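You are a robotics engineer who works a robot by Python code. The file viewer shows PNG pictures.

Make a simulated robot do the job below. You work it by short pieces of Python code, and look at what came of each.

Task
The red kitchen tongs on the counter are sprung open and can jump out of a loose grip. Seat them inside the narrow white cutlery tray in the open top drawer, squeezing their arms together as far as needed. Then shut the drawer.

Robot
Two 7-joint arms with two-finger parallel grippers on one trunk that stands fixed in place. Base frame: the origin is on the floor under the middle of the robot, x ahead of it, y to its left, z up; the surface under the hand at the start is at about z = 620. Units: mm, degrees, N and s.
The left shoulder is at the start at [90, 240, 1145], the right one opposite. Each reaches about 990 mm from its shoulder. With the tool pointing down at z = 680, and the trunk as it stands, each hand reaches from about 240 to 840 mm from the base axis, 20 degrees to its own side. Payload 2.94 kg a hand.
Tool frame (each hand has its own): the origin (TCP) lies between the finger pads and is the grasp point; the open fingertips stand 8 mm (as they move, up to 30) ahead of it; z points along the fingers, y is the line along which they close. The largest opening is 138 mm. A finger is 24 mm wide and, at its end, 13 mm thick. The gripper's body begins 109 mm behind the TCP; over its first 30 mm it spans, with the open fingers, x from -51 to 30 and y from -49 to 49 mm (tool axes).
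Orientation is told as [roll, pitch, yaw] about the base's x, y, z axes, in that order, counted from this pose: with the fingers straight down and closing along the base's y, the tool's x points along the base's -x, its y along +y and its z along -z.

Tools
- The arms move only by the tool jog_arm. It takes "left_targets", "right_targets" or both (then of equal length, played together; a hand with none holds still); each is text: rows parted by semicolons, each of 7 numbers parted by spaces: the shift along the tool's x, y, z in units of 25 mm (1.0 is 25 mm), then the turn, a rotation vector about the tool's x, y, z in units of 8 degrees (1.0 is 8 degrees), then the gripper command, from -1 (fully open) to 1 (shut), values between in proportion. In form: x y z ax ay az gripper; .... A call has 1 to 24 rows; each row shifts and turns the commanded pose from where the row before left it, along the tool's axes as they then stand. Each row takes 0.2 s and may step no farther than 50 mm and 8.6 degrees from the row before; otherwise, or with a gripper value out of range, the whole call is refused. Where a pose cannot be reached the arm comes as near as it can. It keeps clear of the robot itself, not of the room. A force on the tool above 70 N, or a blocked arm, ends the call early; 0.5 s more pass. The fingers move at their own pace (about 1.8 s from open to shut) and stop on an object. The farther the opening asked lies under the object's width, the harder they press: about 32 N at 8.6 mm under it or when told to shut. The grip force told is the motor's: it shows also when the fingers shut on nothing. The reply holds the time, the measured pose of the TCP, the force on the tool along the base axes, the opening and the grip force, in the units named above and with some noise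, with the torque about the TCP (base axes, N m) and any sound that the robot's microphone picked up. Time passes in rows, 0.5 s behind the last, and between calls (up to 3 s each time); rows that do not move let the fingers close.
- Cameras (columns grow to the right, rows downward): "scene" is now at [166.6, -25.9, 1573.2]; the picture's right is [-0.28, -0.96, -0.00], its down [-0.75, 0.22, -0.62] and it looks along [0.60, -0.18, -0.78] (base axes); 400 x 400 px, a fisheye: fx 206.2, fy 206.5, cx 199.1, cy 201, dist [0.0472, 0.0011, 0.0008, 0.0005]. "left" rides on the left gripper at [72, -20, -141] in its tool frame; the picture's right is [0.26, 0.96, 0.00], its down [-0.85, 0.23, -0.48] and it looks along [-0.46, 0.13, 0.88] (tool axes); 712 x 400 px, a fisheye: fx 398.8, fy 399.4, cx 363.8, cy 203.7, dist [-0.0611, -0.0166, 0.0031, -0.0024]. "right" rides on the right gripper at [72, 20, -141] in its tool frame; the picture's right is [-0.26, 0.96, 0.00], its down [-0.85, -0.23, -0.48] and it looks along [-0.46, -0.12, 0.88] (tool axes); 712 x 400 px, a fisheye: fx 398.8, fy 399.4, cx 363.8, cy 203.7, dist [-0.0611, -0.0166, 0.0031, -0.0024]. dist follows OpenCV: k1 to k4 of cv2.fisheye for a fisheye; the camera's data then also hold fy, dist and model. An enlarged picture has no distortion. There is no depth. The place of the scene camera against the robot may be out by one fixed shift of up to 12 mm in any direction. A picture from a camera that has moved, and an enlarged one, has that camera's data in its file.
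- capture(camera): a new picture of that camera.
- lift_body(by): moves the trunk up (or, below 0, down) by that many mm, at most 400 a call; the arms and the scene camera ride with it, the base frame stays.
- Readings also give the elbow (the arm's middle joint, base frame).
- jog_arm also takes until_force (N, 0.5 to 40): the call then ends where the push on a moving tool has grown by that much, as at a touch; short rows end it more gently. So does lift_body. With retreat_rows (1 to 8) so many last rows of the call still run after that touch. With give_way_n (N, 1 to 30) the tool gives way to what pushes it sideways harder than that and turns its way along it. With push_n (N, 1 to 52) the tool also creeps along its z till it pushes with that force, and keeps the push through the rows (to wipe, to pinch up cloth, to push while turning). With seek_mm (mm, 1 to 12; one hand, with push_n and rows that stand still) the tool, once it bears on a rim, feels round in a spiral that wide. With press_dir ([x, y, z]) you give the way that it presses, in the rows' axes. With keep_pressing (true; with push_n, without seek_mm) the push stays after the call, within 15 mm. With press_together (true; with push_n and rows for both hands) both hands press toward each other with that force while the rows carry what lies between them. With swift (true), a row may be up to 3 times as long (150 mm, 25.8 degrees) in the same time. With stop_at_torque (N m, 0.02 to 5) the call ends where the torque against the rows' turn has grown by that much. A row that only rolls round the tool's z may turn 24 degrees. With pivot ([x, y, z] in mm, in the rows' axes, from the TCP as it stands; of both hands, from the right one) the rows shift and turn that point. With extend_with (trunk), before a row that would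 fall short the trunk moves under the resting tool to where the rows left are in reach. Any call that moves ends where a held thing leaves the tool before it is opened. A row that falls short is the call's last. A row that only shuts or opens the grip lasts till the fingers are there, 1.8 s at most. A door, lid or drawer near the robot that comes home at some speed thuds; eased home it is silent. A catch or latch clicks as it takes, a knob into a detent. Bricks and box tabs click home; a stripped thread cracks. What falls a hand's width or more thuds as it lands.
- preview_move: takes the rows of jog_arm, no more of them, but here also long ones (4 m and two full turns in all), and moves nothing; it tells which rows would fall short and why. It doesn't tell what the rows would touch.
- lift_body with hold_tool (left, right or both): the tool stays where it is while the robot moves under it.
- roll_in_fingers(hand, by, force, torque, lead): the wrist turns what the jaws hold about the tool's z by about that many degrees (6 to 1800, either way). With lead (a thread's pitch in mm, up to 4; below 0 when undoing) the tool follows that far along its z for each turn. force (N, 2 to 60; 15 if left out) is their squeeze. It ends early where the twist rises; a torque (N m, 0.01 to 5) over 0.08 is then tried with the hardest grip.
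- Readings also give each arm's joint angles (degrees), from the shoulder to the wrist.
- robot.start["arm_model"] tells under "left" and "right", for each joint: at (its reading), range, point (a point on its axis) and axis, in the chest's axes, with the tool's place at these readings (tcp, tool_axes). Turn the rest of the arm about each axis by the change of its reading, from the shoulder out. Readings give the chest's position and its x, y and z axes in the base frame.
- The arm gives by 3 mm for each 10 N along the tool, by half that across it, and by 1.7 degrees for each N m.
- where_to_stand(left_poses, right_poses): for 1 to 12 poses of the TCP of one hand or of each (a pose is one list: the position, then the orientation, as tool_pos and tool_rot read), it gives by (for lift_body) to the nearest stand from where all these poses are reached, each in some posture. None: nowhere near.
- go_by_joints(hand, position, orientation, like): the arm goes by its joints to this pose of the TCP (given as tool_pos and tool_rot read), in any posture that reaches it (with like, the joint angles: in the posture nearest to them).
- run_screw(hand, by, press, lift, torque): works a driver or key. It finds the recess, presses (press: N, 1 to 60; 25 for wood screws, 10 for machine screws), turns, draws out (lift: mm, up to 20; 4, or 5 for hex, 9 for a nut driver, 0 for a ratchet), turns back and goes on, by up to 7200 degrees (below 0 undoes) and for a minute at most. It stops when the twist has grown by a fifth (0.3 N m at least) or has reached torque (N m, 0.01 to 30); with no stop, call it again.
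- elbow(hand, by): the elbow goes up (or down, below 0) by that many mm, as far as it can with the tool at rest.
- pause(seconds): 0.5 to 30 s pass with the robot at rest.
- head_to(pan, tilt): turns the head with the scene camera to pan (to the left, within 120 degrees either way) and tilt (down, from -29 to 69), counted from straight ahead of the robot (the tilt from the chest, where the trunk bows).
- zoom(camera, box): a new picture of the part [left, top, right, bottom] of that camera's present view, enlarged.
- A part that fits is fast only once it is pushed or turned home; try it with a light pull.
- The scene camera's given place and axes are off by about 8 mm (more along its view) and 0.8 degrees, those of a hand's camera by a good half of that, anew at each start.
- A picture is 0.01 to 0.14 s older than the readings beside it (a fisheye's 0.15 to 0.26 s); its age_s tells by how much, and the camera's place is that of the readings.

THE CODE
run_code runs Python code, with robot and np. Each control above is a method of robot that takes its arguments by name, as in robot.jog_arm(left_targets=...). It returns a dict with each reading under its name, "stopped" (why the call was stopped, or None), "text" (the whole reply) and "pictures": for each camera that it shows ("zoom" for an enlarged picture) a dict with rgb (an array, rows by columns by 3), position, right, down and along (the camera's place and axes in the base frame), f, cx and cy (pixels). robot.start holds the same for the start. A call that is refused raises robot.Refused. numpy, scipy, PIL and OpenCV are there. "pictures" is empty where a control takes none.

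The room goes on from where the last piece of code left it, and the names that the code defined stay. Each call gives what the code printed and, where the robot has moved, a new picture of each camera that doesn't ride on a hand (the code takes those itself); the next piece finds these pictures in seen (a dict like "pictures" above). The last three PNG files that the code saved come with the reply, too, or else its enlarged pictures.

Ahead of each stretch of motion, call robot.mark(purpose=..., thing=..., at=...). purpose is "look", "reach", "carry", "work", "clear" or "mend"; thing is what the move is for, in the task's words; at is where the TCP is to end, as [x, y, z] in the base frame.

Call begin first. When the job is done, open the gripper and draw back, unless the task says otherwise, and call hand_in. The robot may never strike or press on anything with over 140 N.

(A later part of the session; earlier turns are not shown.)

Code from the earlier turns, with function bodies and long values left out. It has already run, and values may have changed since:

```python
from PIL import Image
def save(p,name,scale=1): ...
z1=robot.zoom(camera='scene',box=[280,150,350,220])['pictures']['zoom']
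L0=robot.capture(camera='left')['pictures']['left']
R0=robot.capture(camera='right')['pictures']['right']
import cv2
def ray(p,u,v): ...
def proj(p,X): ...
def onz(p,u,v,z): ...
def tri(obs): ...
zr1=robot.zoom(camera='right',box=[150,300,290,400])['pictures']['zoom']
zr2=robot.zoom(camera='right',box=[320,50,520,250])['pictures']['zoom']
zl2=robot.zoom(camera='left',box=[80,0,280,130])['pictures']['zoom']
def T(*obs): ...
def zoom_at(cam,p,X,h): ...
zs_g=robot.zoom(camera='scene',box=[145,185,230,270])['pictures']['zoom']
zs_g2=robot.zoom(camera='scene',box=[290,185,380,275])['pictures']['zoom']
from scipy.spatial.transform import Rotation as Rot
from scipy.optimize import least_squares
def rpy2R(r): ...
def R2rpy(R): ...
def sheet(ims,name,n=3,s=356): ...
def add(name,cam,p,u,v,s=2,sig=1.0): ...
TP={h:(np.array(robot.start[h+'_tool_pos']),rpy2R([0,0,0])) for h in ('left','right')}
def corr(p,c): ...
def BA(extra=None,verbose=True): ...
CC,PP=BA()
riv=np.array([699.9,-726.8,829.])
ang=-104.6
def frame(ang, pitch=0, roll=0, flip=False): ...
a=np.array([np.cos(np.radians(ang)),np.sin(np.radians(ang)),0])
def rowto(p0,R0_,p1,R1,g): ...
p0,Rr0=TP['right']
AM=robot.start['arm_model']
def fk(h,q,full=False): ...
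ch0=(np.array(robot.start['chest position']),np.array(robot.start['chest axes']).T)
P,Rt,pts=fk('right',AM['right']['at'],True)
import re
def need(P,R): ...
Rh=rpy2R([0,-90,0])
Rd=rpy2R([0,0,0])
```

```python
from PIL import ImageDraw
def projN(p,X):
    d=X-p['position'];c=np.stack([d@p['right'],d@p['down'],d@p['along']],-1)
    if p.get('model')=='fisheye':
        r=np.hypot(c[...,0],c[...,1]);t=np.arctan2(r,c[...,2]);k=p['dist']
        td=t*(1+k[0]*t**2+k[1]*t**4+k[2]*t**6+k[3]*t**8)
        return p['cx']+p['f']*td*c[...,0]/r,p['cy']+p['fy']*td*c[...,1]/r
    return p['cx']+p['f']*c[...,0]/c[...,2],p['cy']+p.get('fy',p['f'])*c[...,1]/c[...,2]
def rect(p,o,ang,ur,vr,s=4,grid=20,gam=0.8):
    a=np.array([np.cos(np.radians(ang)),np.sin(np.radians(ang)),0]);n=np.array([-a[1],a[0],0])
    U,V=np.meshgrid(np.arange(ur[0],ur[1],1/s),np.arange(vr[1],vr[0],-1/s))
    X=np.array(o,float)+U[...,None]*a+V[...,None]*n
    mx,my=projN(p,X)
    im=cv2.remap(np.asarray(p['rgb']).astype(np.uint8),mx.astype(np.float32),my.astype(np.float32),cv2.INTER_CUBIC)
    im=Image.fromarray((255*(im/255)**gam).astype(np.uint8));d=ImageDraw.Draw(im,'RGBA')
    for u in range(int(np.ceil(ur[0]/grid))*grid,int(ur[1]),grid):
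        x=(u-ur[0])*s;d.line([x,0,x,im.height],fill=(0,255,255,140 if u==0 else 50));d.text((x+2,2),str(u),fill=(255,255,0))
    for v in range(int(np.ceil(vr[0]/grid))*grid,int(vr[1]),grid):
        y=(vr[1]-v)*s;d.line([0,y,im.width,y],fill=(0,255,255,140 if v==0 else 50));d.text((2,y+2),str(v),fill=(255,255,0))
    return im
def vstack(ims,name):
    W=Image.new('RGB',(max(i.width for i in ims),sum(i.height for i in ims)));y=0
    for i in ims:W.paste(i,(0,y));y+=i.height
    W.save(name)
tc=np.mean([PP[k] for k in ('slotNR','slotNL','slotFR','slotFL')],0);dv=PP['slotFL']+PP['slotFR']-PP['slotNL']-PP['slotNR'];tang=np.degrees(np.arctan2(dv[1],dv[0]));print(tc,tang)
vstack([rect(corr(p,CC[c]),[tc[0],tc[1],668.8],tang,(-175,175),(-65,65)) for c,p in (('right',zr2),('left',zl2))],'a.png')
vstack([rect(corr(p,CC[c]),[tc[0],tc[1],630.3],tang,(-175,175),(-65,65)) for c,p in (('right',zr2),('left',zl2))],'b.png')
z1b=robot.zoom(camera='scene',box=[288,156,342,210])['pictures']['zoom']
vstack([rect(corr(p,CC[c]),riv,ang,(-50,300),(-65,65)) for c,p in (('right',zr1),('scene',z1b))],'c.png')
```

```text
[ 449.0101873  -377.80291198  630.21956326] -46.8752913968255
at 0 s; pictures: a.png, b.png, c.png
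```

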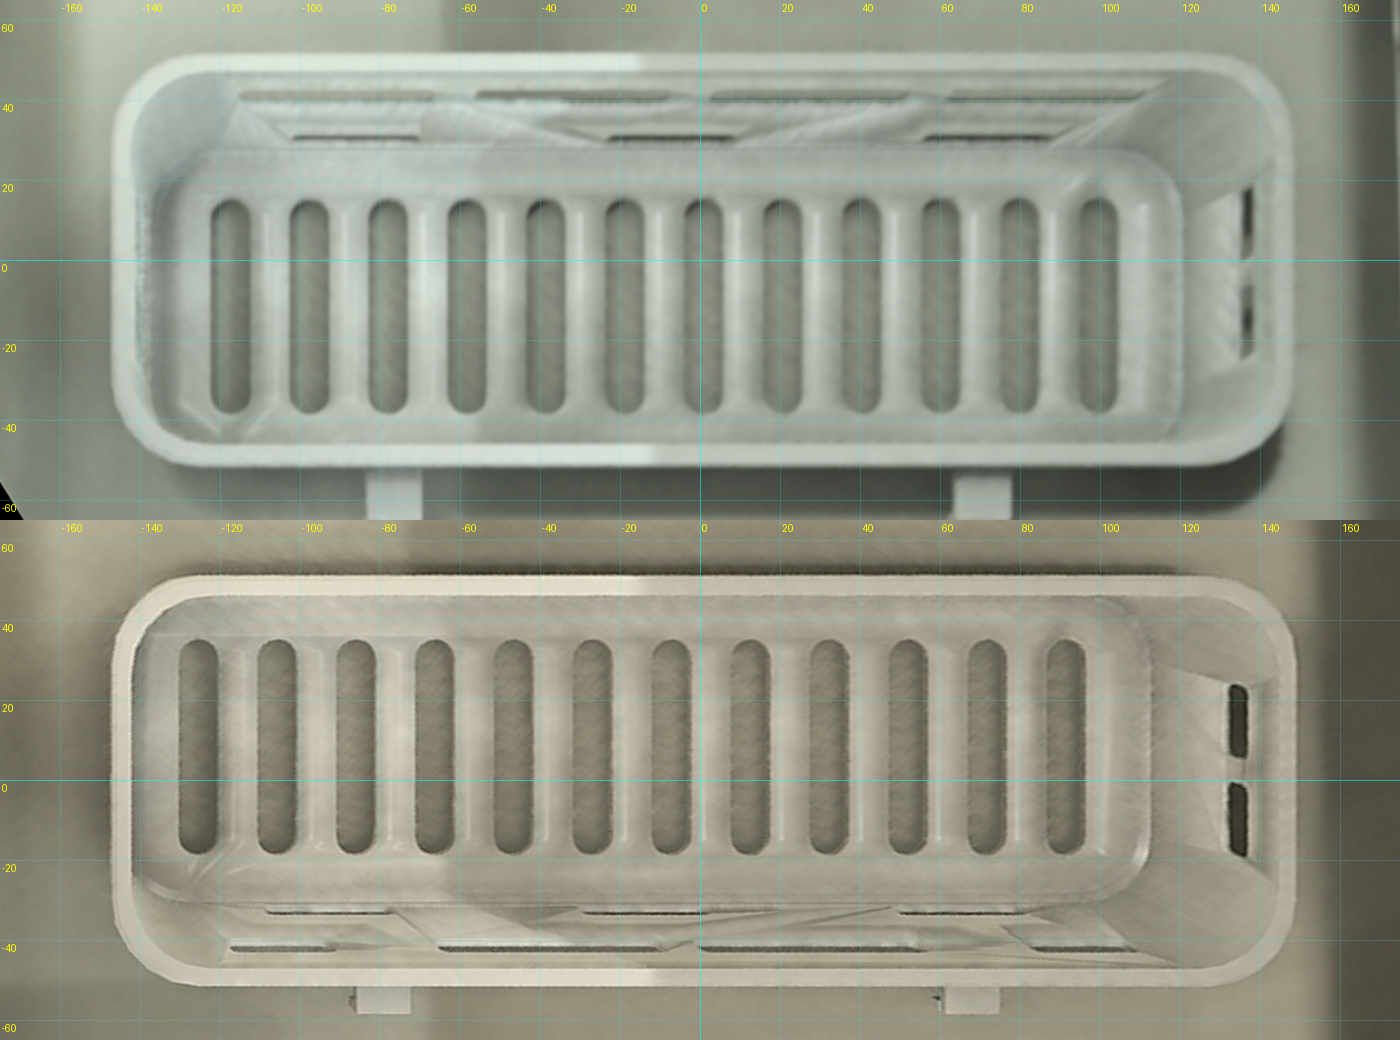

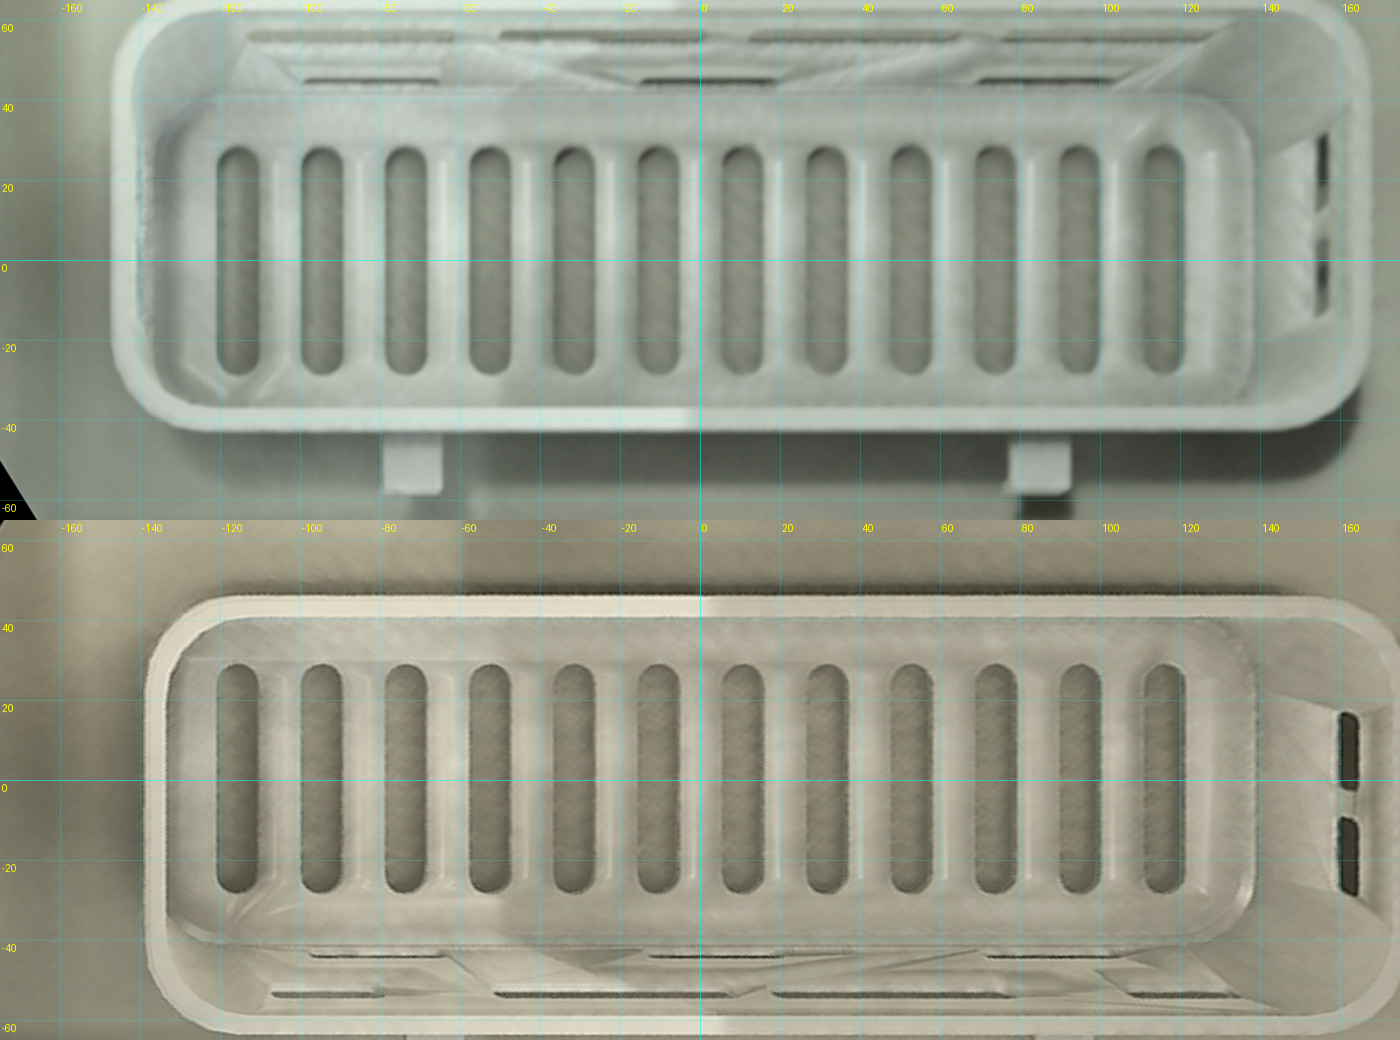

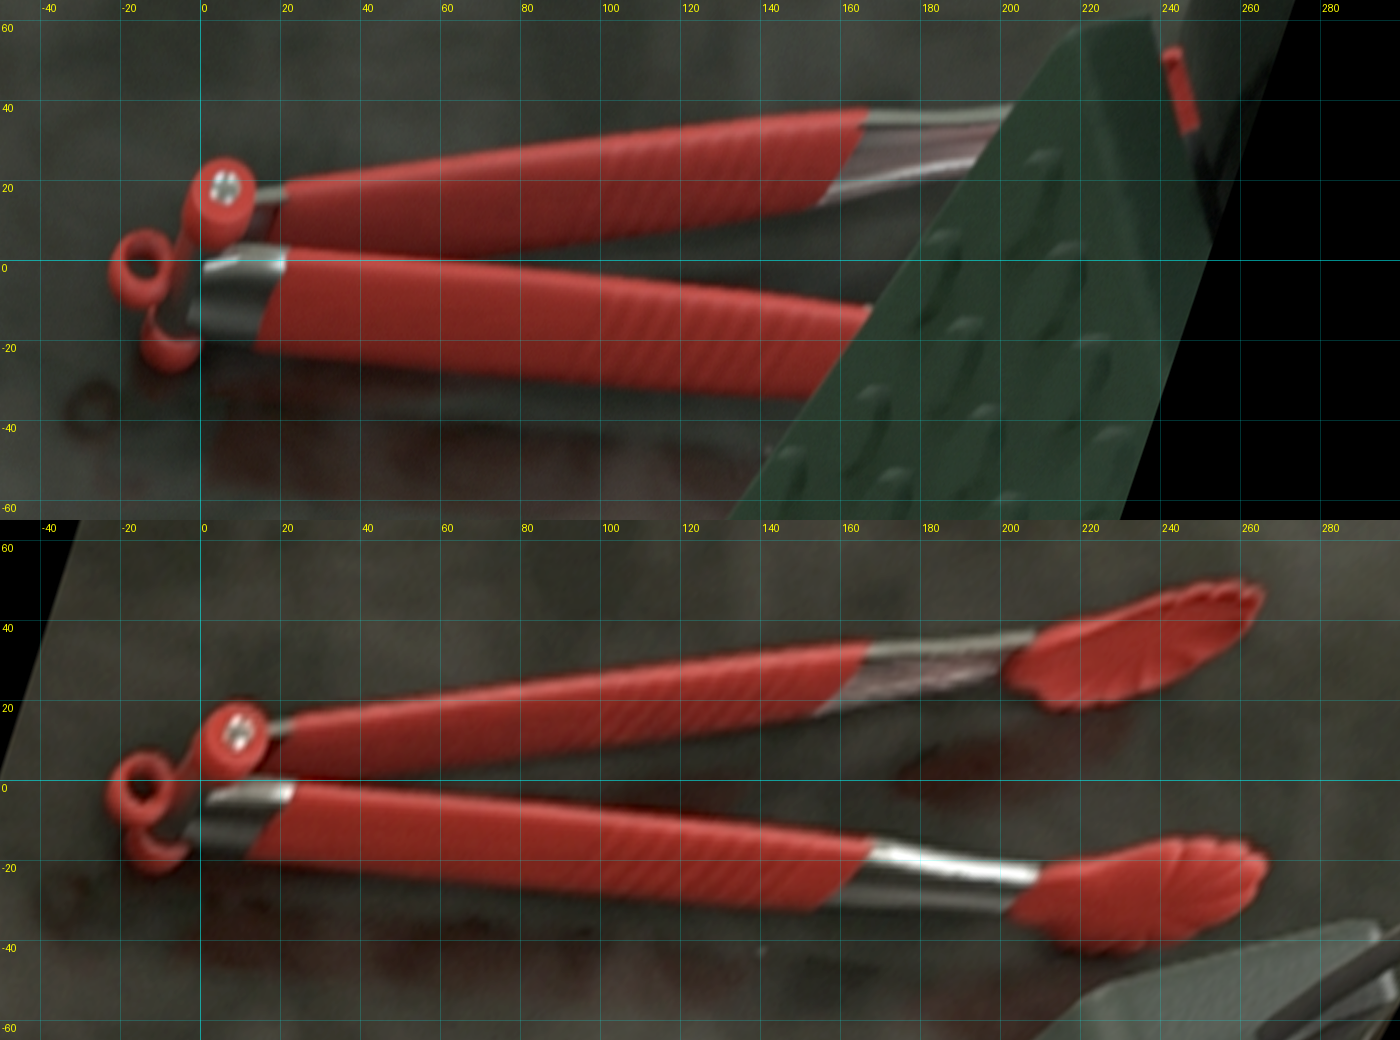

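```python
def chest_est(by):
    t=np.radians(7.34+(-by)/200*15) if by<0 else np.radians(7.34)
    return np.array([362*np.sin(t),0,1121+by]),Rot.from_euler('y',t).as_matrix()
def ik(h,P,R,ch,q0,w=0.02,margin=3):
    rg=np.array(AM[h]['range']);Pc=ch[1].T@(np.array(P)-ch[0]);Rc=ch[1].T@R
    lo,hi=rg[:,0]+margin,rg[:,1]-margin
    q0=np.clip(q0,lo+.01,hi-.01)
    def f(q):
        p,r=fk(h,q);return np.r_[p-Pc,300*Rot.from_matrix(Rc.T@r).as_rotvec(),w*(q-q0)]
    s=least_squares(f,q0,bounds=(lo,hi),max_nfev=60)
    return s.x,float(np.linalg.norm(s.fun[:6]))
def elb(h,q,ch): return ch[0]+ch[1]@fk(h,q,True)[2][3]
at=np.array([np.cos(np.radians(tang)),np.sin(np.radians(tang)),0])
rng=np.random.default_rng(0);rg=np.array(AM['right']['range'])
for flip in (False,True):
    Rg=frame(ang,30,0,flip);Pg=riv+a*100-Rg[:,2]*22
    Rp=frame(tang,30,0,flip);Pp=np.array([tc[0],tc[1],645])-at*19-Rp[:,2]*22
    for nm,P,R,by in (('grasp',Pg,Rg,-200),('place',Pp,Rp,0)):
        print(flip,nm,P.round(),need(P,R))
        for i in range(10):
            q,e=ik('right',P,R,chest_est(by),rng.uniform(rg[:,0],rg[:,1])*0.7)
            if e<3:print('   ',q.round(),round(e,1),elb('right',q,chest_est(by)).round())
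zs_e=robot.zoom(camera='scene',box=[225,185,305,265])['pictures']['zoom']
zr_e=robot.zoom(camera='right',box=[230,130,500,400])['pictures']['zoom']
zl_e=robot.zoom(camera='left',box=[0,0,200,200])['pictures']['zoom']
vstack([rect(corr(p,CC[c]),[585,-500,815],45,(-200,200),(-110,40),s=3,gam=.45) for c,p in (('scene',zs_e),('right',zr_e),('left',zl_e))],'a.png')
```

```text
False grasp [ 677. -813.  848.] -100.0
    [  87.   61.    5.   37.   -3. -107.   66.] 0.1 [ 468. -488.  910.]
    [  90.   77.  -14.   33. -161.  104. -118.] 0.0 [ 409. -540.  965.]
    [104.  49.  65.  26. -75. -91.  54.] 0.1 [ 510. -429.  956.]
    [-63. 144.  69.  27.  91. -88.  84.] 0.2 [ 419. -485. 1014.]
    [105.  49.  69.  26. -79. -90.  54.] 0.0 [ 510. -427.  959.]
    [101.  50.  53.  27. -62. -94.  55.] 0.1 [ 506. -436.  945.]
    [ 110.   83.  -76.   27. -117.   94. -111.] 0.0 [ 402. -534. 1019.]
    [ 119.   83. -103.   26.  -98.   89. -110.] 0.0 [ 404. -527. 1036.]
False place [ 429. -356.  664.] 0
    [   3.   41.  -35.  132.   -1. -102.   92.] 0.0 [  71. -482.  824.]
    [ 30.  69. -72. 136.  16. -93. 129.] 0.0 [ 198. -574.  978.]
    [  -2.   27.  -25.  130.  -10. -102.   76.] 0.0 [  38. -407.  779.]
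    [ -2. -20.   4. 125. -36. -86.  28.] 0.0 [  44. -123.  765.]
    [  58.   73. -104.  137.   19.  -84.  145.] 0.0 [ 273. -564. 1061.]
    [  -4.  -14.   20.  135.  161.   91. -164.] 0.1 [  24. -171.  753.]
True grasp [ 677. -813.  848.] -100.0
    [ 101.   50.   54.   27.  -62.  -94. -125.] 0.0 [ 506. -436.  946.]
    [  97.   53.   39.   29.  -45.  -98. -123.] 0.0 [ 500. -447.  933.]
    [  84.   69.  -15.   43.   22. -109. -105.] 0.0 [ 439. -518.  917.]
    [115.  45.  91.  53.  75.  79.  30.] 0.0 [ 524. -391.  997.]
    [-63. 143.  70.  28.  91. -88. -96.] 0.3 [ 418. -486. 1014.]
True place [ 429. -356.  664.] 0
    [  54.   73. -100.  137.   19.  -85.  -36.] 0.0 [ 264. -567. 1051.]
    [  -4.   15.  -18.  128.  -17. -100. -117.] 0.0 [  23. -337.  756.]
    [ -4. -14.  20. 135. 161.  91.  16.] 0.1 [  24. -171.  753.]
    [ 45.  72. -89. 137.  18. -88. -42.] 0.0 [ 240. -573. 1025.]
    [  -4.   16.  -19.  128.  -17. -100. -116.] 0.0 [  24. -343.  757.]
at 0 s; pictures: scene, a.png
```

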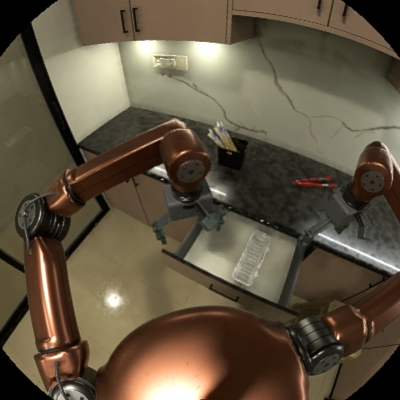

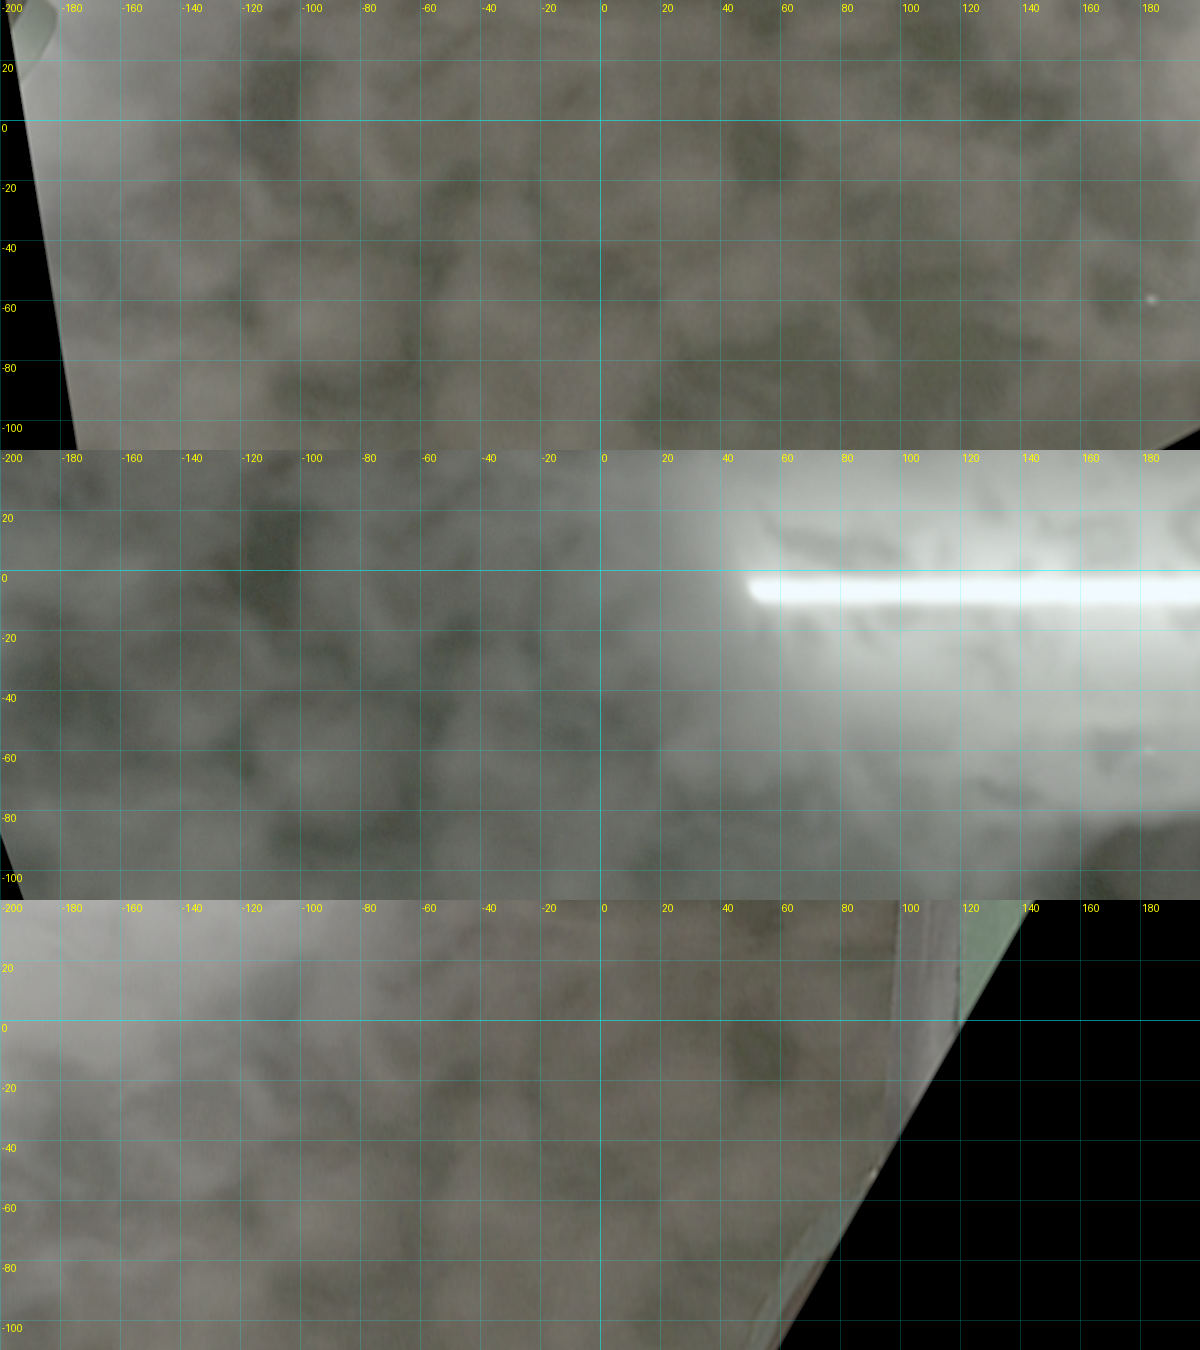

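```python
o=np.array([700*.7071+50*.7071,-700*.7071+50*.7071,815])
vstack([rect(corr(p,CC[c]),o,45,(-200,200),(-60,70),s=3,gam=.45) for c,p in (('scene',zs_e),('right',zr_e),('left',zl_e))],'a.png')
D=np.array([.7071,-.7071,0]);N=np.array([.7071,.7071,0])
for k in ('dfLi','dfLo','hL','hR'):print(k,PP[k]@D,PP[k]@N)
print(tc@D,tc@N,riv@D,riv@N)
for c,p in (('scene',zs_e),('right',zr_e),('left',zl_e)):print(c,corr(p,CC[c])['position']@D,corr(p,CC[c])['position'][2])
print('wall',onz(corr(z1,CC['scene']),200,99,815)@D)
```

```text
dfLi 381.40521194016094 413.015946071769
dfLo 364.6210308726185 412.99811853276464
hL 337.4641185913421 166.43267390284862
hR 337.7926404605733 34.972076980900184
584.6395425039158 50.35066437593924 1008.8195699999999 -19.02098999999998
scene 123.06392938791355 1584.1943086232754
right 433.06184139043575 1249.3724810140104
left 321.26776779618336 1228.8865233967388
wall 1303.8480781828673
at 0 s; pictures: a.png
```

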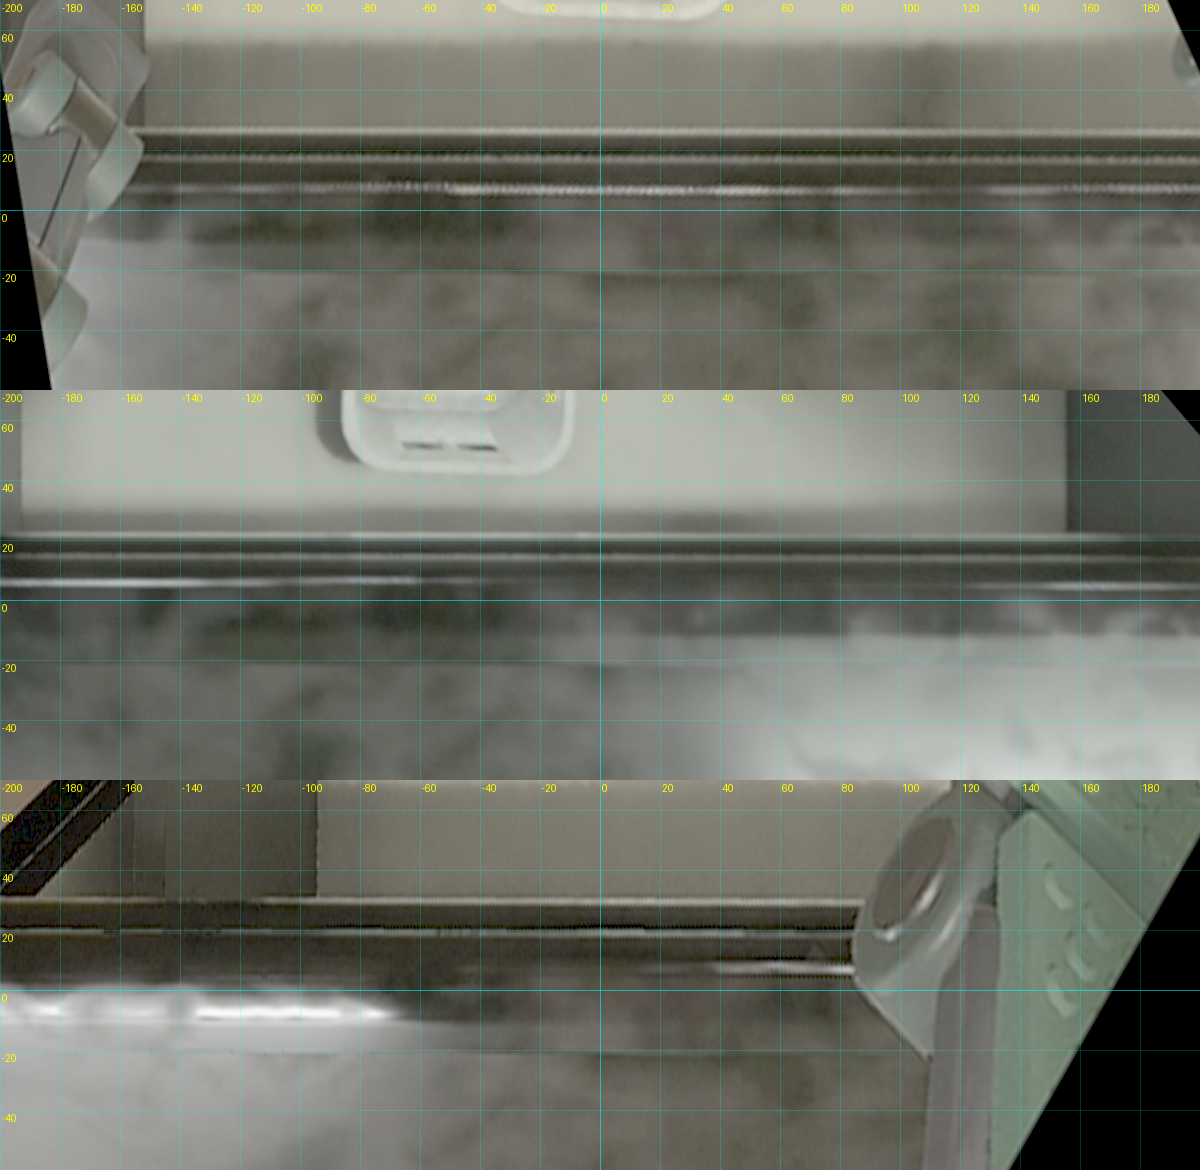

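```python
def rv(ax,t):
    K=np.array([[0,-ax[2],ax[1]],[ax[2],0,-ax[0]],[-ax[1],ax[0],0]]);return np.eye(3)+np.sin(t)*K+(1-np.cos(t))*K@K
MD={h:(np.array(AM[h]['axis'])/np.linalg.norm(AM[h]['axis'],axis=1)[:,None],np.array(AM[h]['point']),np.array(AM[h]['at']),np.array(AM[h]['tcp']),Rot.from_matrix(np.array(AM[h]['tool_axes']).T).as_matrix()) for h in AM}
def fkJ(h,q,ch):
    AX,PT,AT,TC,TA=MD[h];R=ch[1].copy();t=ch[0].astype(float).copy();pts=[];axs=[]
    for i in range(7):
        pts.append(R@PT[i]+t);axs.append(R@AX[i]);Ri=rv(AX[i],np.radians(q[i]-AT[i]));t=t+R@(PT[i]-Ri@PT[i]);R=R@Ri
    P=R@TC+t;pts=np.array(pts);axs=np.array(axs)
    return P,R@TA,np.vstack([np.cross(axs,P-pts).T,300*axs.T]),pts
def ik2(h,P,R,ch,q,it=60,m=1):
    q=np.array(q,float)
    for _ in range(it):
        p,r,J,pts=fkJ(h,q,ch);e=np.r_[P-p,300*Rot.from_matrix(R@r.T).as_rotvec()]
        if np.linalg.norm(e)<.3:break
        for k in range(2):
            dq=np.degrees(J.T@np.linalg.solve(J@J.T+100*np.eye(6),e))
            bad=((q<=rg[:,0]+m)&(dq<0))|((q>=rg[:,1]-m)&(dq>0))
            if not bad.any():break
            J[:,bad]=0
        dq*=min(1,15/np.abs(dq).max());q=np.clip(q+dq,rg[:,0]+m,rg[:,1]-m)
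    return q,np.linalg.norm(e),pts
def manifold(h,P,R,ch,n=150,sep=30):
    S=[]
    for i in range(n):
        q,e,pts=ik2(h,P,R,ch,rng.uniform(rg[:,0],rg[:,1]))
        if e<1 and all(np.abs(q-s[0]).max()>sep for s in S):S.append((q,pts[3]))
    S.sort(key=lambda s:(s[0][5]>0,s[0][2]))
    for q,e in S:print('   ',q.round(),e.round(),'margin',np.minimum(q-rg[:,0],rg[:,1]-q).min().round())
np.set_printoptions(suppress=True,linewidth=150)
flip=True
Rg=frame(ang,25,0,flip);Pg=riv+a*100-Rg[:,2]*22
Rp=frame(tang,25,0,flip);Pp=np.array([tc[0],tc[1],645])-at*19-Rp[:,2]*22
print('start');manifold('right',p0,Rr0,ch0)
print('grasp');manifold('right',Pg,Rg,chest_est(-200))
print('place');manifold('right',Pp,Rp,ch0,sep=20)
```

```text
start
    [ 137.  127.  -84.  142.  133. -114.   51.] [  25. -604. 1205.] margin 1.0
    [  94.  130.  -48.  141.  137. -102.   41.] [ -20. -575. 1270.] margin 3.0
    [ 60. 145. -27. 138. 143. -85.  26.] [ -60. -496. 1365.] margin 2.0
    [ 109.    5.   74.  123. -117. -114. -114.] [ 450. -155. 1209.] margin 1.0
    [ -37.   95.   91.  136.  134. -114.   53.] [  34. -614. 1202.] margin 1.0
    [ 169.    9.  129.  127. -146.  -65.  -68.] [ 211. -103. 1484.] margin 1.0
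    [ 121.  125.  -84.  124.  -62.  111. -153.] [  24. -600. 1225.] margin 4.0
    [  86.  130.  -57.  123.  -57.  101. -160.] [ -14. -573. 1280.] margin 12.0
    [107.   4.  59. 141.  44. 114.  44.] [ 449. -146. 1201.] margin 1.0
    [ -42.   97.   81.  118.  -63.  114. -149.] [  42. -613. 1209.] margin 1.0
    [169.   8. 108. 139.  28.  64.  92.] [ 200. -101. 1487.] margin 1.0
grasp
    [ 135.   79. -142.   45.  110.  -81.  -93.] [ 409. -507. 1076.] margin 5.0
    [114.  85. -94.  47.  82. -93. -91.] [ 394. -539. 1024.] margin 22.0
    [  91.   77.  -40.   41.   48. -105.  -99.] [ 418. -534.  958.] margin 10.0
    [ 102.   57.   40.   19.  -44.  -97. -122.] [ 489. -458.  971.] margin 17.0
    [ 112.   54.   89.   16. -100.  -88. -123.] [ 491. -450.  994.] margin 14.0
    [ 117.   54.  117.   18. -131.  -83. -122.] [ 493. -442. 1007.] margin 16.0
    [ 125.   56.  144.   25. -163.  -77. -118.] [ 490. -434. 1034.] margin 1.0
    [ 126.   77. -145.   17.  -58.   85.   62.] [ 421. -511. 1043.] margin 2.0
    [ 119.   79. -111.   16.  -86.   89.   63.] [ 420. -516. 1032.] margin 14.0
    [ 104.   79.  -44.   19. -139.   98.   61.] [ 416. -526. 1008.] margin 17.0
    [  96.   77.  -13.   24. -163.  102.   58.] [ 417. -531.  985.] margin 1.0
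    [ 99.  54.  63.  45. 113. 100.  34.] [ 492. -458.  940.] margin 15.0
    [127.  54. 112.  42.  49.  75.  39.] [ 487. -427. 1059.] margin 35.0
    [135.  66. 146.  30.   5.  74.  54.] [ 440. -474. 1081.] margin 1.0
place
    [  94.   66. -146.  136.   22.  -63.  -14.] [ 360. -500. 1175.] margin 1.0
    [  70.   75. -116.  137.   24.  -74.  -32.] [ 293. -559. 1107.] margin 7.0
    [ 36.  73. -76. 137.  24. -86. -50.] [ 211. -582. 1013.] margin 7.0
    [ 18.  64. -53. 135.  20. -94. -64.] [ 152. -567.  936.] margin 9.0
    [   3.   40.  -30.  132.    6. -103.  -91.] [  74. -479.  822.] margin 12.0
    [  -1.   18.  -16.  129.   -9. -105. -116.] [  41. -354.  759.] margin 10.0
    [   3.  -20.    9.  125.  -33.  -93. -155.] [  71. -123.  764.] margin 3.0
    [ 106.   50. -145.  123. -136.   52.  162.] [ 421. -401. 1218.] margin 2.0
    [  88.   68. -119.  124. -136.   65.  140.] [ 353. -510. 1158.] margin 20.0
    [  60.   75.  -85.  125. -138.   77.  124.] [ 281. -564. 1084.] margin 19.0
    [  33.   71.  -51.  125. -143.   87.  109.] [ 211. -579. 1003.] margin 19.0
    [  17.   61.  -29.  126. -149.   94.   95.] [ 155. -563.  932.] margin 15.0
    [   4.   41.   -8.  127. -162.  103.   72.] [  84. -491.  832.] margin 2.0
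    [  0. -14.  24. 134. 162.  97.  13.] [  50. -171.  751.] margin 2.0
at 0 s; pictures: none, as the robot has not moved
```

```python
def short(P,R,ch,q0=[110,70,-90,20,-90,80,-110]):
    return min(ik('right',P,R,ch,np.array(q,float),w=1e-4,margin=0.1)[1] for q in (q0,[80,10,0,20,0,10,0]))
res={}
for s in (100,):
  for pitch in (10,14,18,22,26,30,34,38,45):
    Rg=frame(ang,pitch,0);Pg=riv+a*s-Rg[:,2]*22
    W=Pg-Rg[:,2]*257
    print(pitch,need(Pg,Rg),W.round(),[round(float(np.linalg.norm(W-(chest_est(b)[0]+chest_est(b)[1]@[39,-239,31])))) for b in (0,-100,-150,-200,-250)])
Rq=rpy2R([0,-50,0]);u=Rq[:,2];o=np.array([80,-245,1130.])
last=0
for L in range(960,1240,4):
    n=need(o+u*L,Rq)
    if n!=last:print('L',L,n);last=n
last=0
for x in range(1050,1190,3):
    n=need([x,-245,1050],Rh)
    if n!=last:print('x',x,n);last=n
```

```text
10 None [ 687. -777. 1104.] [805, 771, 760, 754, 754]
14 None [ 692. -758. 1100.] [797, 761, 750, 744, 742]
18 -250.0 [ 696. -740. 1094.] [789, 752, 740, 733, 731]
22 -200.0 [ 701. -722. 1088.] [782, 743, 731, 723, 721]
26 -150.0 [ 706. -705. 1080.] [776, 735, 722, 713, 710]
30 -100.0 [ 710. -689. 1071.] [770, 728, 713, 704, 700]
34 -100.0 [ 714. -673. 1060.] [766, 721, 705, 695, 690]
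38 -100.0 [ 718. -657. 1049.] [762, 715, 698, 687, 681]
45 -50.0 [ 724. -633. 1026.] [757, 706, 687, 674, 665]
L 988 -50.0
L 996 -100.0
L 1040 -150.0
L 1088 -200.0
L 1136 -250.0
L 1236 None
x 1068 -150.0
x 1071 0
x 1074 -150.0
x 1089 -50.0
x 1092 -200.0
x 1104 -100.0
x 1110 -250.0
x 1119 -150.0
x 1134 -200.0
x 1155 -250.0
x 1173 None
at 0 s; pictures: scene
```

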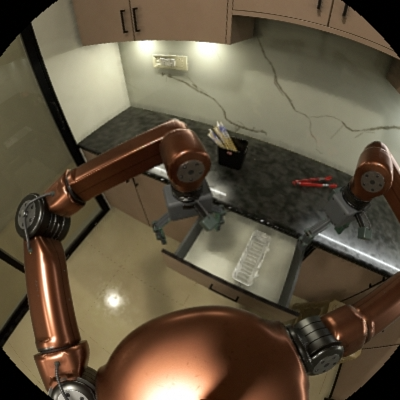

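```python
def drawbox(im,p,c,M,h,col,s=2):
    d=ImageDraw.Draw(im);import itertools
    V={k:proj(p,c+M@(np.array(k)*h))*s+.5 for k in itertools.product((-1,1),repeat=3)}
    for k in V:
        for i in range(3):
            if k[i]<0:
                k2=list(k);k2[i]=1;d.line([*V[k],*V[tuple(k2)]],fill=col)
out=[]
for h,z,cp in (('left',zs_g,L0),('right',zs_g2,R0)):
    im=Image.fromarray(z['rgb'].astype(np.uint8)).resize((800,800),Image.LANCZOS);p=corr(z,CC['scene'])
    M=np.array([cp['right'],cp['down'],cp['along']]).T
    drawbox(im,p,cp['position']-cp['along']*13,M,np.array([21,21,12]),(255,255,0))
    t,R=TP[h];drawbox(im,p,t+R@[0,0,-150],R,np.array([30,49,40]),(0,255,255))
    out.append(im)
W=Image.new('RGB',(1600,800));W.paste(out[0],(0,0));W.paste(out[1],(800,0));W.save('a.png')
H1=np.array([590,-690,1110.]);RH1=frame(ang,4,4)
q0=np.array(AM['right']['at'])
for seed in ([110,80,-100,30,-90,90,-115],[90,80,-60,30,-110,90,-115]):
    q1,e,pts=ik2('right',H1,RH1,ch0,seed);print(q1.round(),e,pts[3].round())
    for f in np.linspace(0,1,7):
        P,R,J,pts=fkJ('right',q0+(q1-q0)*f,ch0);u=(H1-p0)/np.linalg.norm(H1-p0)
        print(P.round(),np.linalg.norm(np.cross(P-p0,u)).round(),R[:,2].round(2),pts[3].round(),pts[5].round())
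zs_u=robot.zoom(camera='scene',box=[200,0,400,200])['pictures']['zoom'];save(zs_u,'b.png',2)
```

```text
[ 109.   86.  -96.   36.  -80.  100. -103.] 0.0005453757965191055 [ 266. -546. 1271.]
[ 288. -420. 1105.] 1.0 [-0.  0. -1.] [  48. -615. 1202.] [ 288. -420. 1362.]
[ 358. -453. 1091.] 27.0 [ 0.01  0.18 -0.98] [  78. -620. 1170.] [ 354. -498. 1344.]
[ 430. -483. 1065.] 64.0 [ 0.02  0.29 -0.96] [ 123. -619. 1151.] [ 425. -557. 1311.]
[ 498. -511. 1037.] 102.0 [ 0.01  0.32 -0.95] [ 174. -610. 1151.] [ 496. -593. 1280.]
[ 555. -546. 1023.] 120.0 [ 0.    0.26 -0.96] [ 222. -592. 1173.] [ 555. -614. 1271.]
[ 591. -604. 1042.] 93.0 [ 0.02  0.12 -0.99] [ 256. -570. 1215.] [ 587. -636. 1297.]
[ 590. -690. 1110.] 0.0 [ 0.05 -0.09 -1.  ] [ 266. -546. 1271.] [ 577. -668. 1366.]
[  92.   84.  -57.   36. -102.  109. -103.] 0.017282995967366925 [ 276. -553. 1236.]
[ 288. -420. 1105.] 1.0 [-0.  0. -1.] [  48. -615. 1202.] [ 288. -420. 1362.]
[ 359. -470. 1105.] 11.0 [ 0.08  0.11 -0.99] [  72. -620. 1172.] [ 338. -499. 1359.]
[ 426. -519. 1091.] 25.0 [ 0.12  0.18 -0.98] [ 110. -621. 1150.] [ 394. -565. 1342.]
[ 490. -561. 1072.] 47.0 [ 0.13  0.2  -0.97] [ 157. -614. 1143.] [ 456. -612. 1321.]
[ 544. -598. 1059.] 63.0 [ 0.11  0.16 -0.98] [ 207. -600. 1156.] [ 515. -638. 1311.]
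[ 581. -638. 1068.] 53.0 [ 0.08  0.06 -0.99] [ 249. -579. 1188.] [ 560. -654. 1324.]
[ 590. -690. 1110.] 0.0 [ 0.05 -0.09 -1.  ] [ 276. -553. 1236.] [ 577. -668. 1366.]
at 0 s; pictures: a.png, b.png
```

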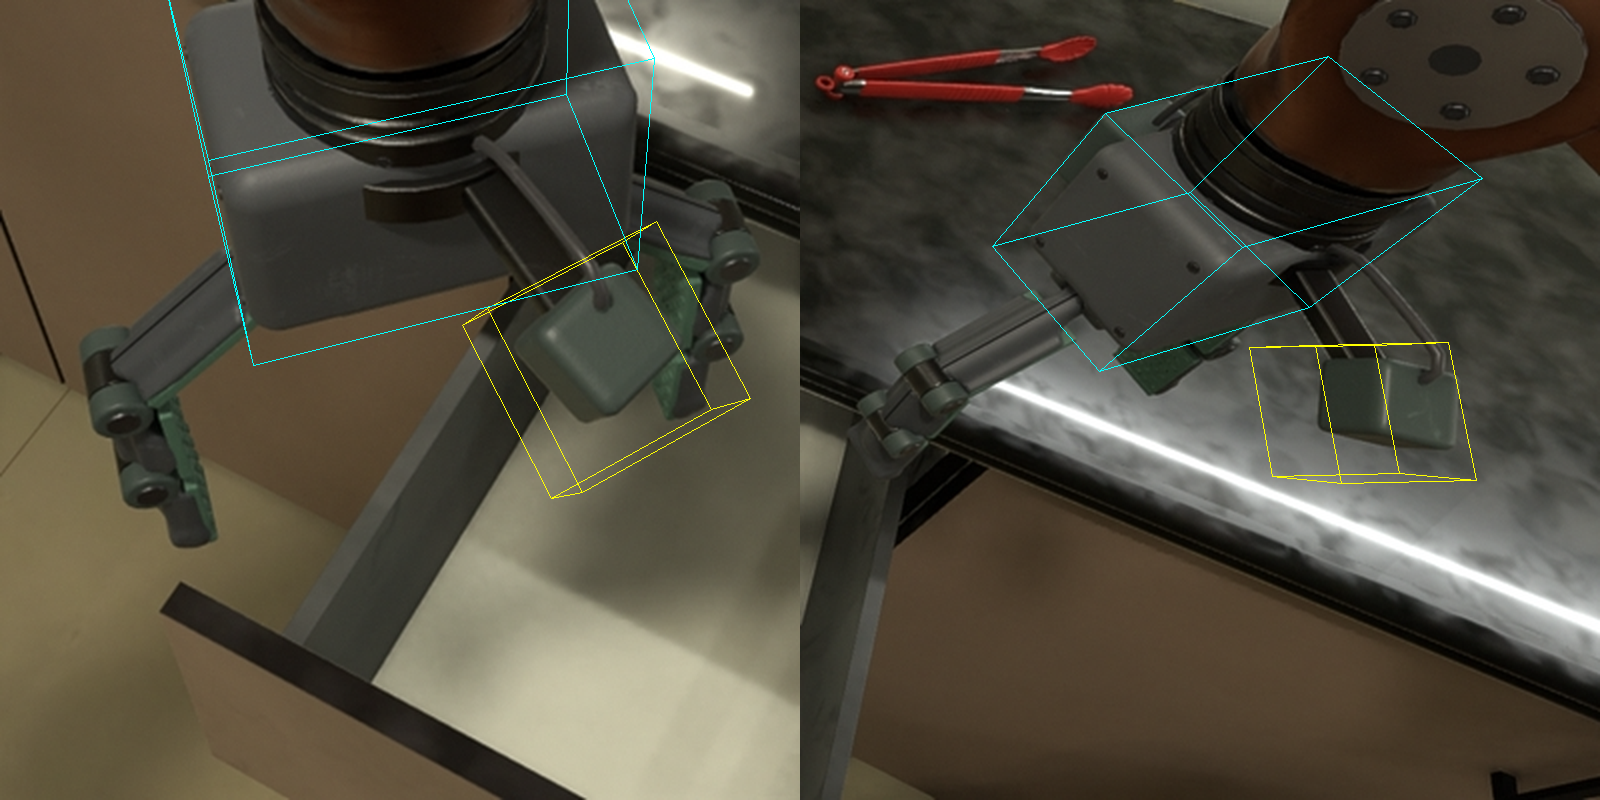

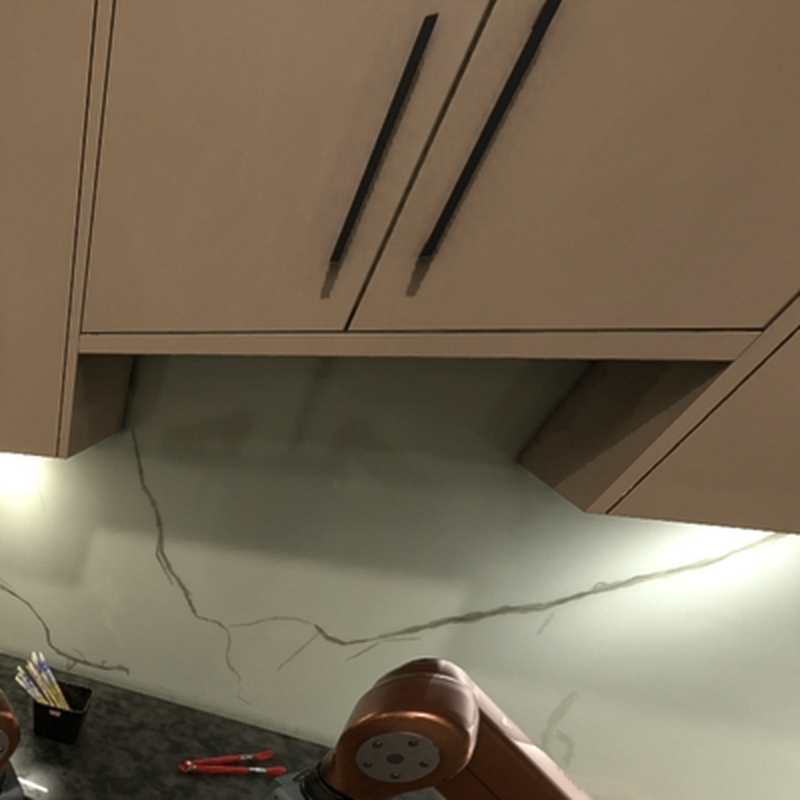

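```python
p=corr(zs_u,CC['scene'])
def ond(p,u,v,dd):
    o,d=ray(p,u,v);return o+d*(dd-o@D)/(d@D)
def dnz(X):return np.array([X@D,X@N,X[2]]).round(1)
for b,f,m in (((517,460),(587,513),(730,360)),((122,428),(65,458),(77,352))):
    B_=ond(p,b[0]/2,b[1]/2,1304);F_=onz(p,f[0]/2,f[1]/2,B_[2]);M_=ond(p,m[0]/2,m[1]/2,F_@D)
    print(dnz(B_),dnz(F_),dnz(M_))
print(dnz(np.array([577,-668,1366.])))
print('holder',dnz(onz(p,30,368,815)))
```

```text
[1304.  -282.5 1440.3] [ 962.1 -275.9 1440.3] [ 962.1 -269.6 1561.6]
[1304.   412.9 1446.7] [ 946.8  405.4 1446.7] [ 946.8  402.9 1565.1]
[ 880.3  -64.3 1366. ]
holder [971.4 342.5 815. ]
at 0 s; pictures: none, as the robot has not moved
```

```python
H1=np.array([595,-695,1095.]);RH1=frame(ang,5,4)
q1,e,pts=ik2('right',H1,RH1,ch0,[104,85,-85,36,-88,103,-103]);print(q1.round(),e)
robot.mark(purpose='reach',thing='red kitchen tongs',at=[676,-816,848])
r=robot.go_by_joints(hand='right',position=list(H1),orientation=list(R2rpy(RH1)),like=list(q1))
print(r['text']);ST=r
R1=robot.capture(camera='right')['pictures']['right'];save(R1,'a.png',2)
```

```text
[ 102.   85.  -84.   36.  -86.  101. -103.] 0.0006553111199293576
t: 6.7
left_tool_pos: [425.2, -78.1, 1092.1]
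left_tool_rot: [-0.1, 0.0, 0.0]
left_wrist_force: [0.0, 0.1, -0.6]
left_ft_torque: [0.0, 0.0, -0.02]
left_grip_width: 138.1
left_grip_force: 0.1
left_joint angles: [110.1, 30.5, -60.2, 91.2, -73.6, 104.7, -91.8]
left_elbow: [451.4, 257.9, 1252.9]
right_tool_pos: [594.8, -694.4, 1094.3]
right_tool_rot: [4.1, -4.8, -104.8]
right_wrist_force: [0.5, -0.4, -0.9]
right_ft_torque: [-0.03, -0.01, 0.04]
right_grip_width: 137.9
right_grip_force: 0.0
right_joint angles: [99.9, 85.3, -78.9, 36.8, -89.1, 102.0, -102.8]
right_elbow: [271.9, -551.9, 1252.7]
trunk travel left (down, up): [-293.0, 442.0]
chest position: [46.4, -0.0, 1121.1]
chest axes: [[0.9918, 0.0001, -0.1278], [0.0, 1.0, 0.0005], [0.1278, -0.0005, 0.9918]]
head pan, tilt: [-16.4, 51.5]
at 7 s; pictures: scene, a.png
```

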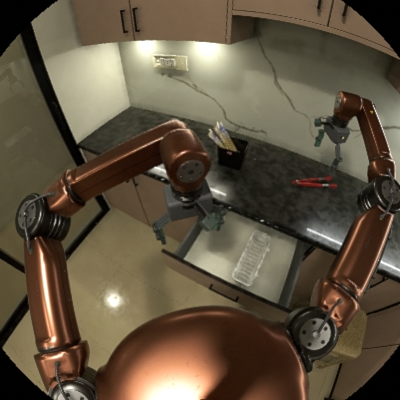

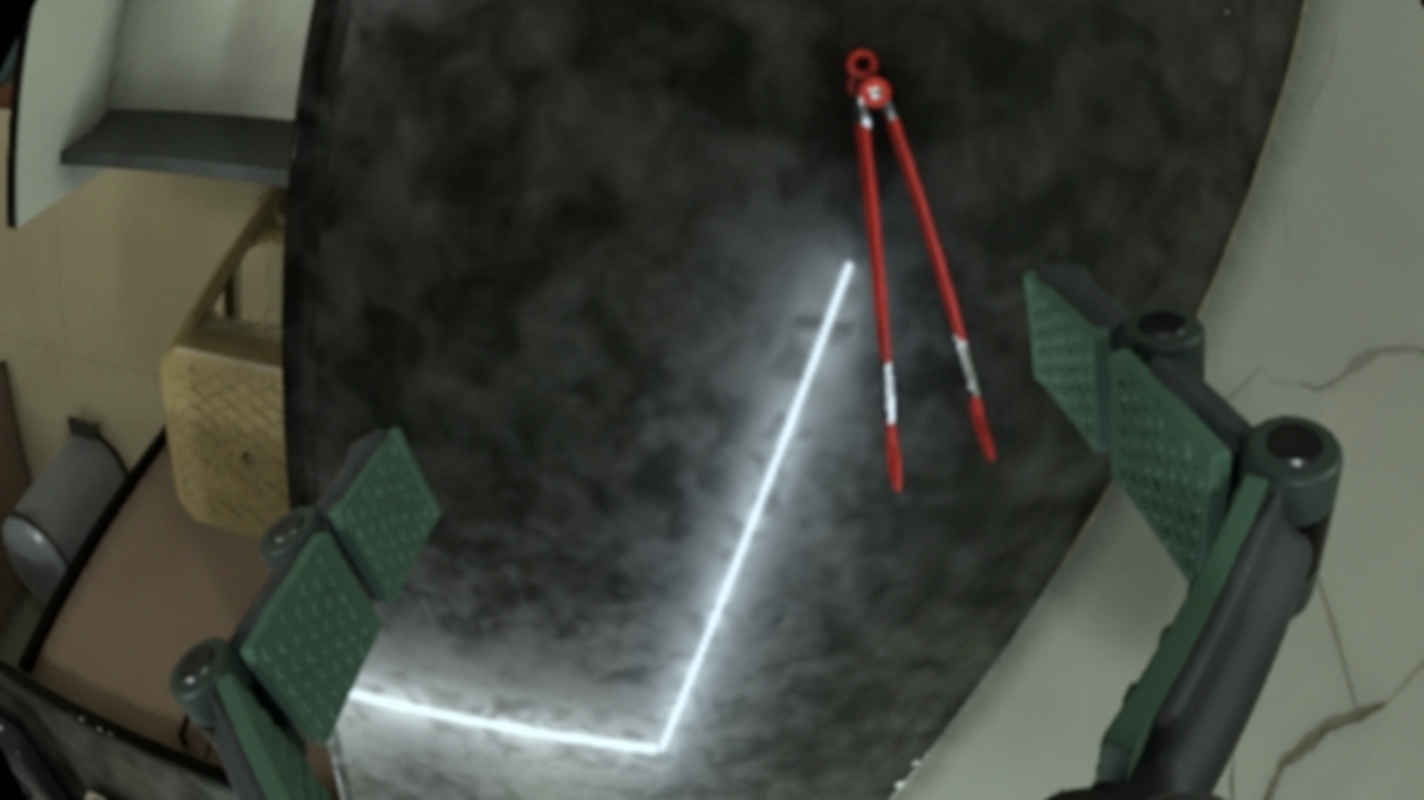

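```python
zr3=robot.zoom(camera='right',box=[340,15,580,255])['pictures']['zoom']
zr3a=robot.zoom(camera='right',box=[390,5,490,105])['pictures']['zoom']
zr3b=robot.zoom(camera='right',box=[415,155,515,255])['pictures']['zoom']
print(zr3['position'],zr3a['position'],zr3b['position'],R1['position'])
vstack([rect(corr(p,CC[c]),riv,ang,(-50,300),(-65,65)) for c,p in (('right',zr3),('scene',z1b))],'c.png')
save(zr3a,'a.png',1);save(zr3b,'b.png',1)
```

```text
[ 626.4 -617.  1229.6] [ 626.4 -617.  1229.6] [ 626.4 -617.  1229.6] [ 626.4 -617.  1229.6]
at 7 s; pictures: c.png, a.png, b.png
```

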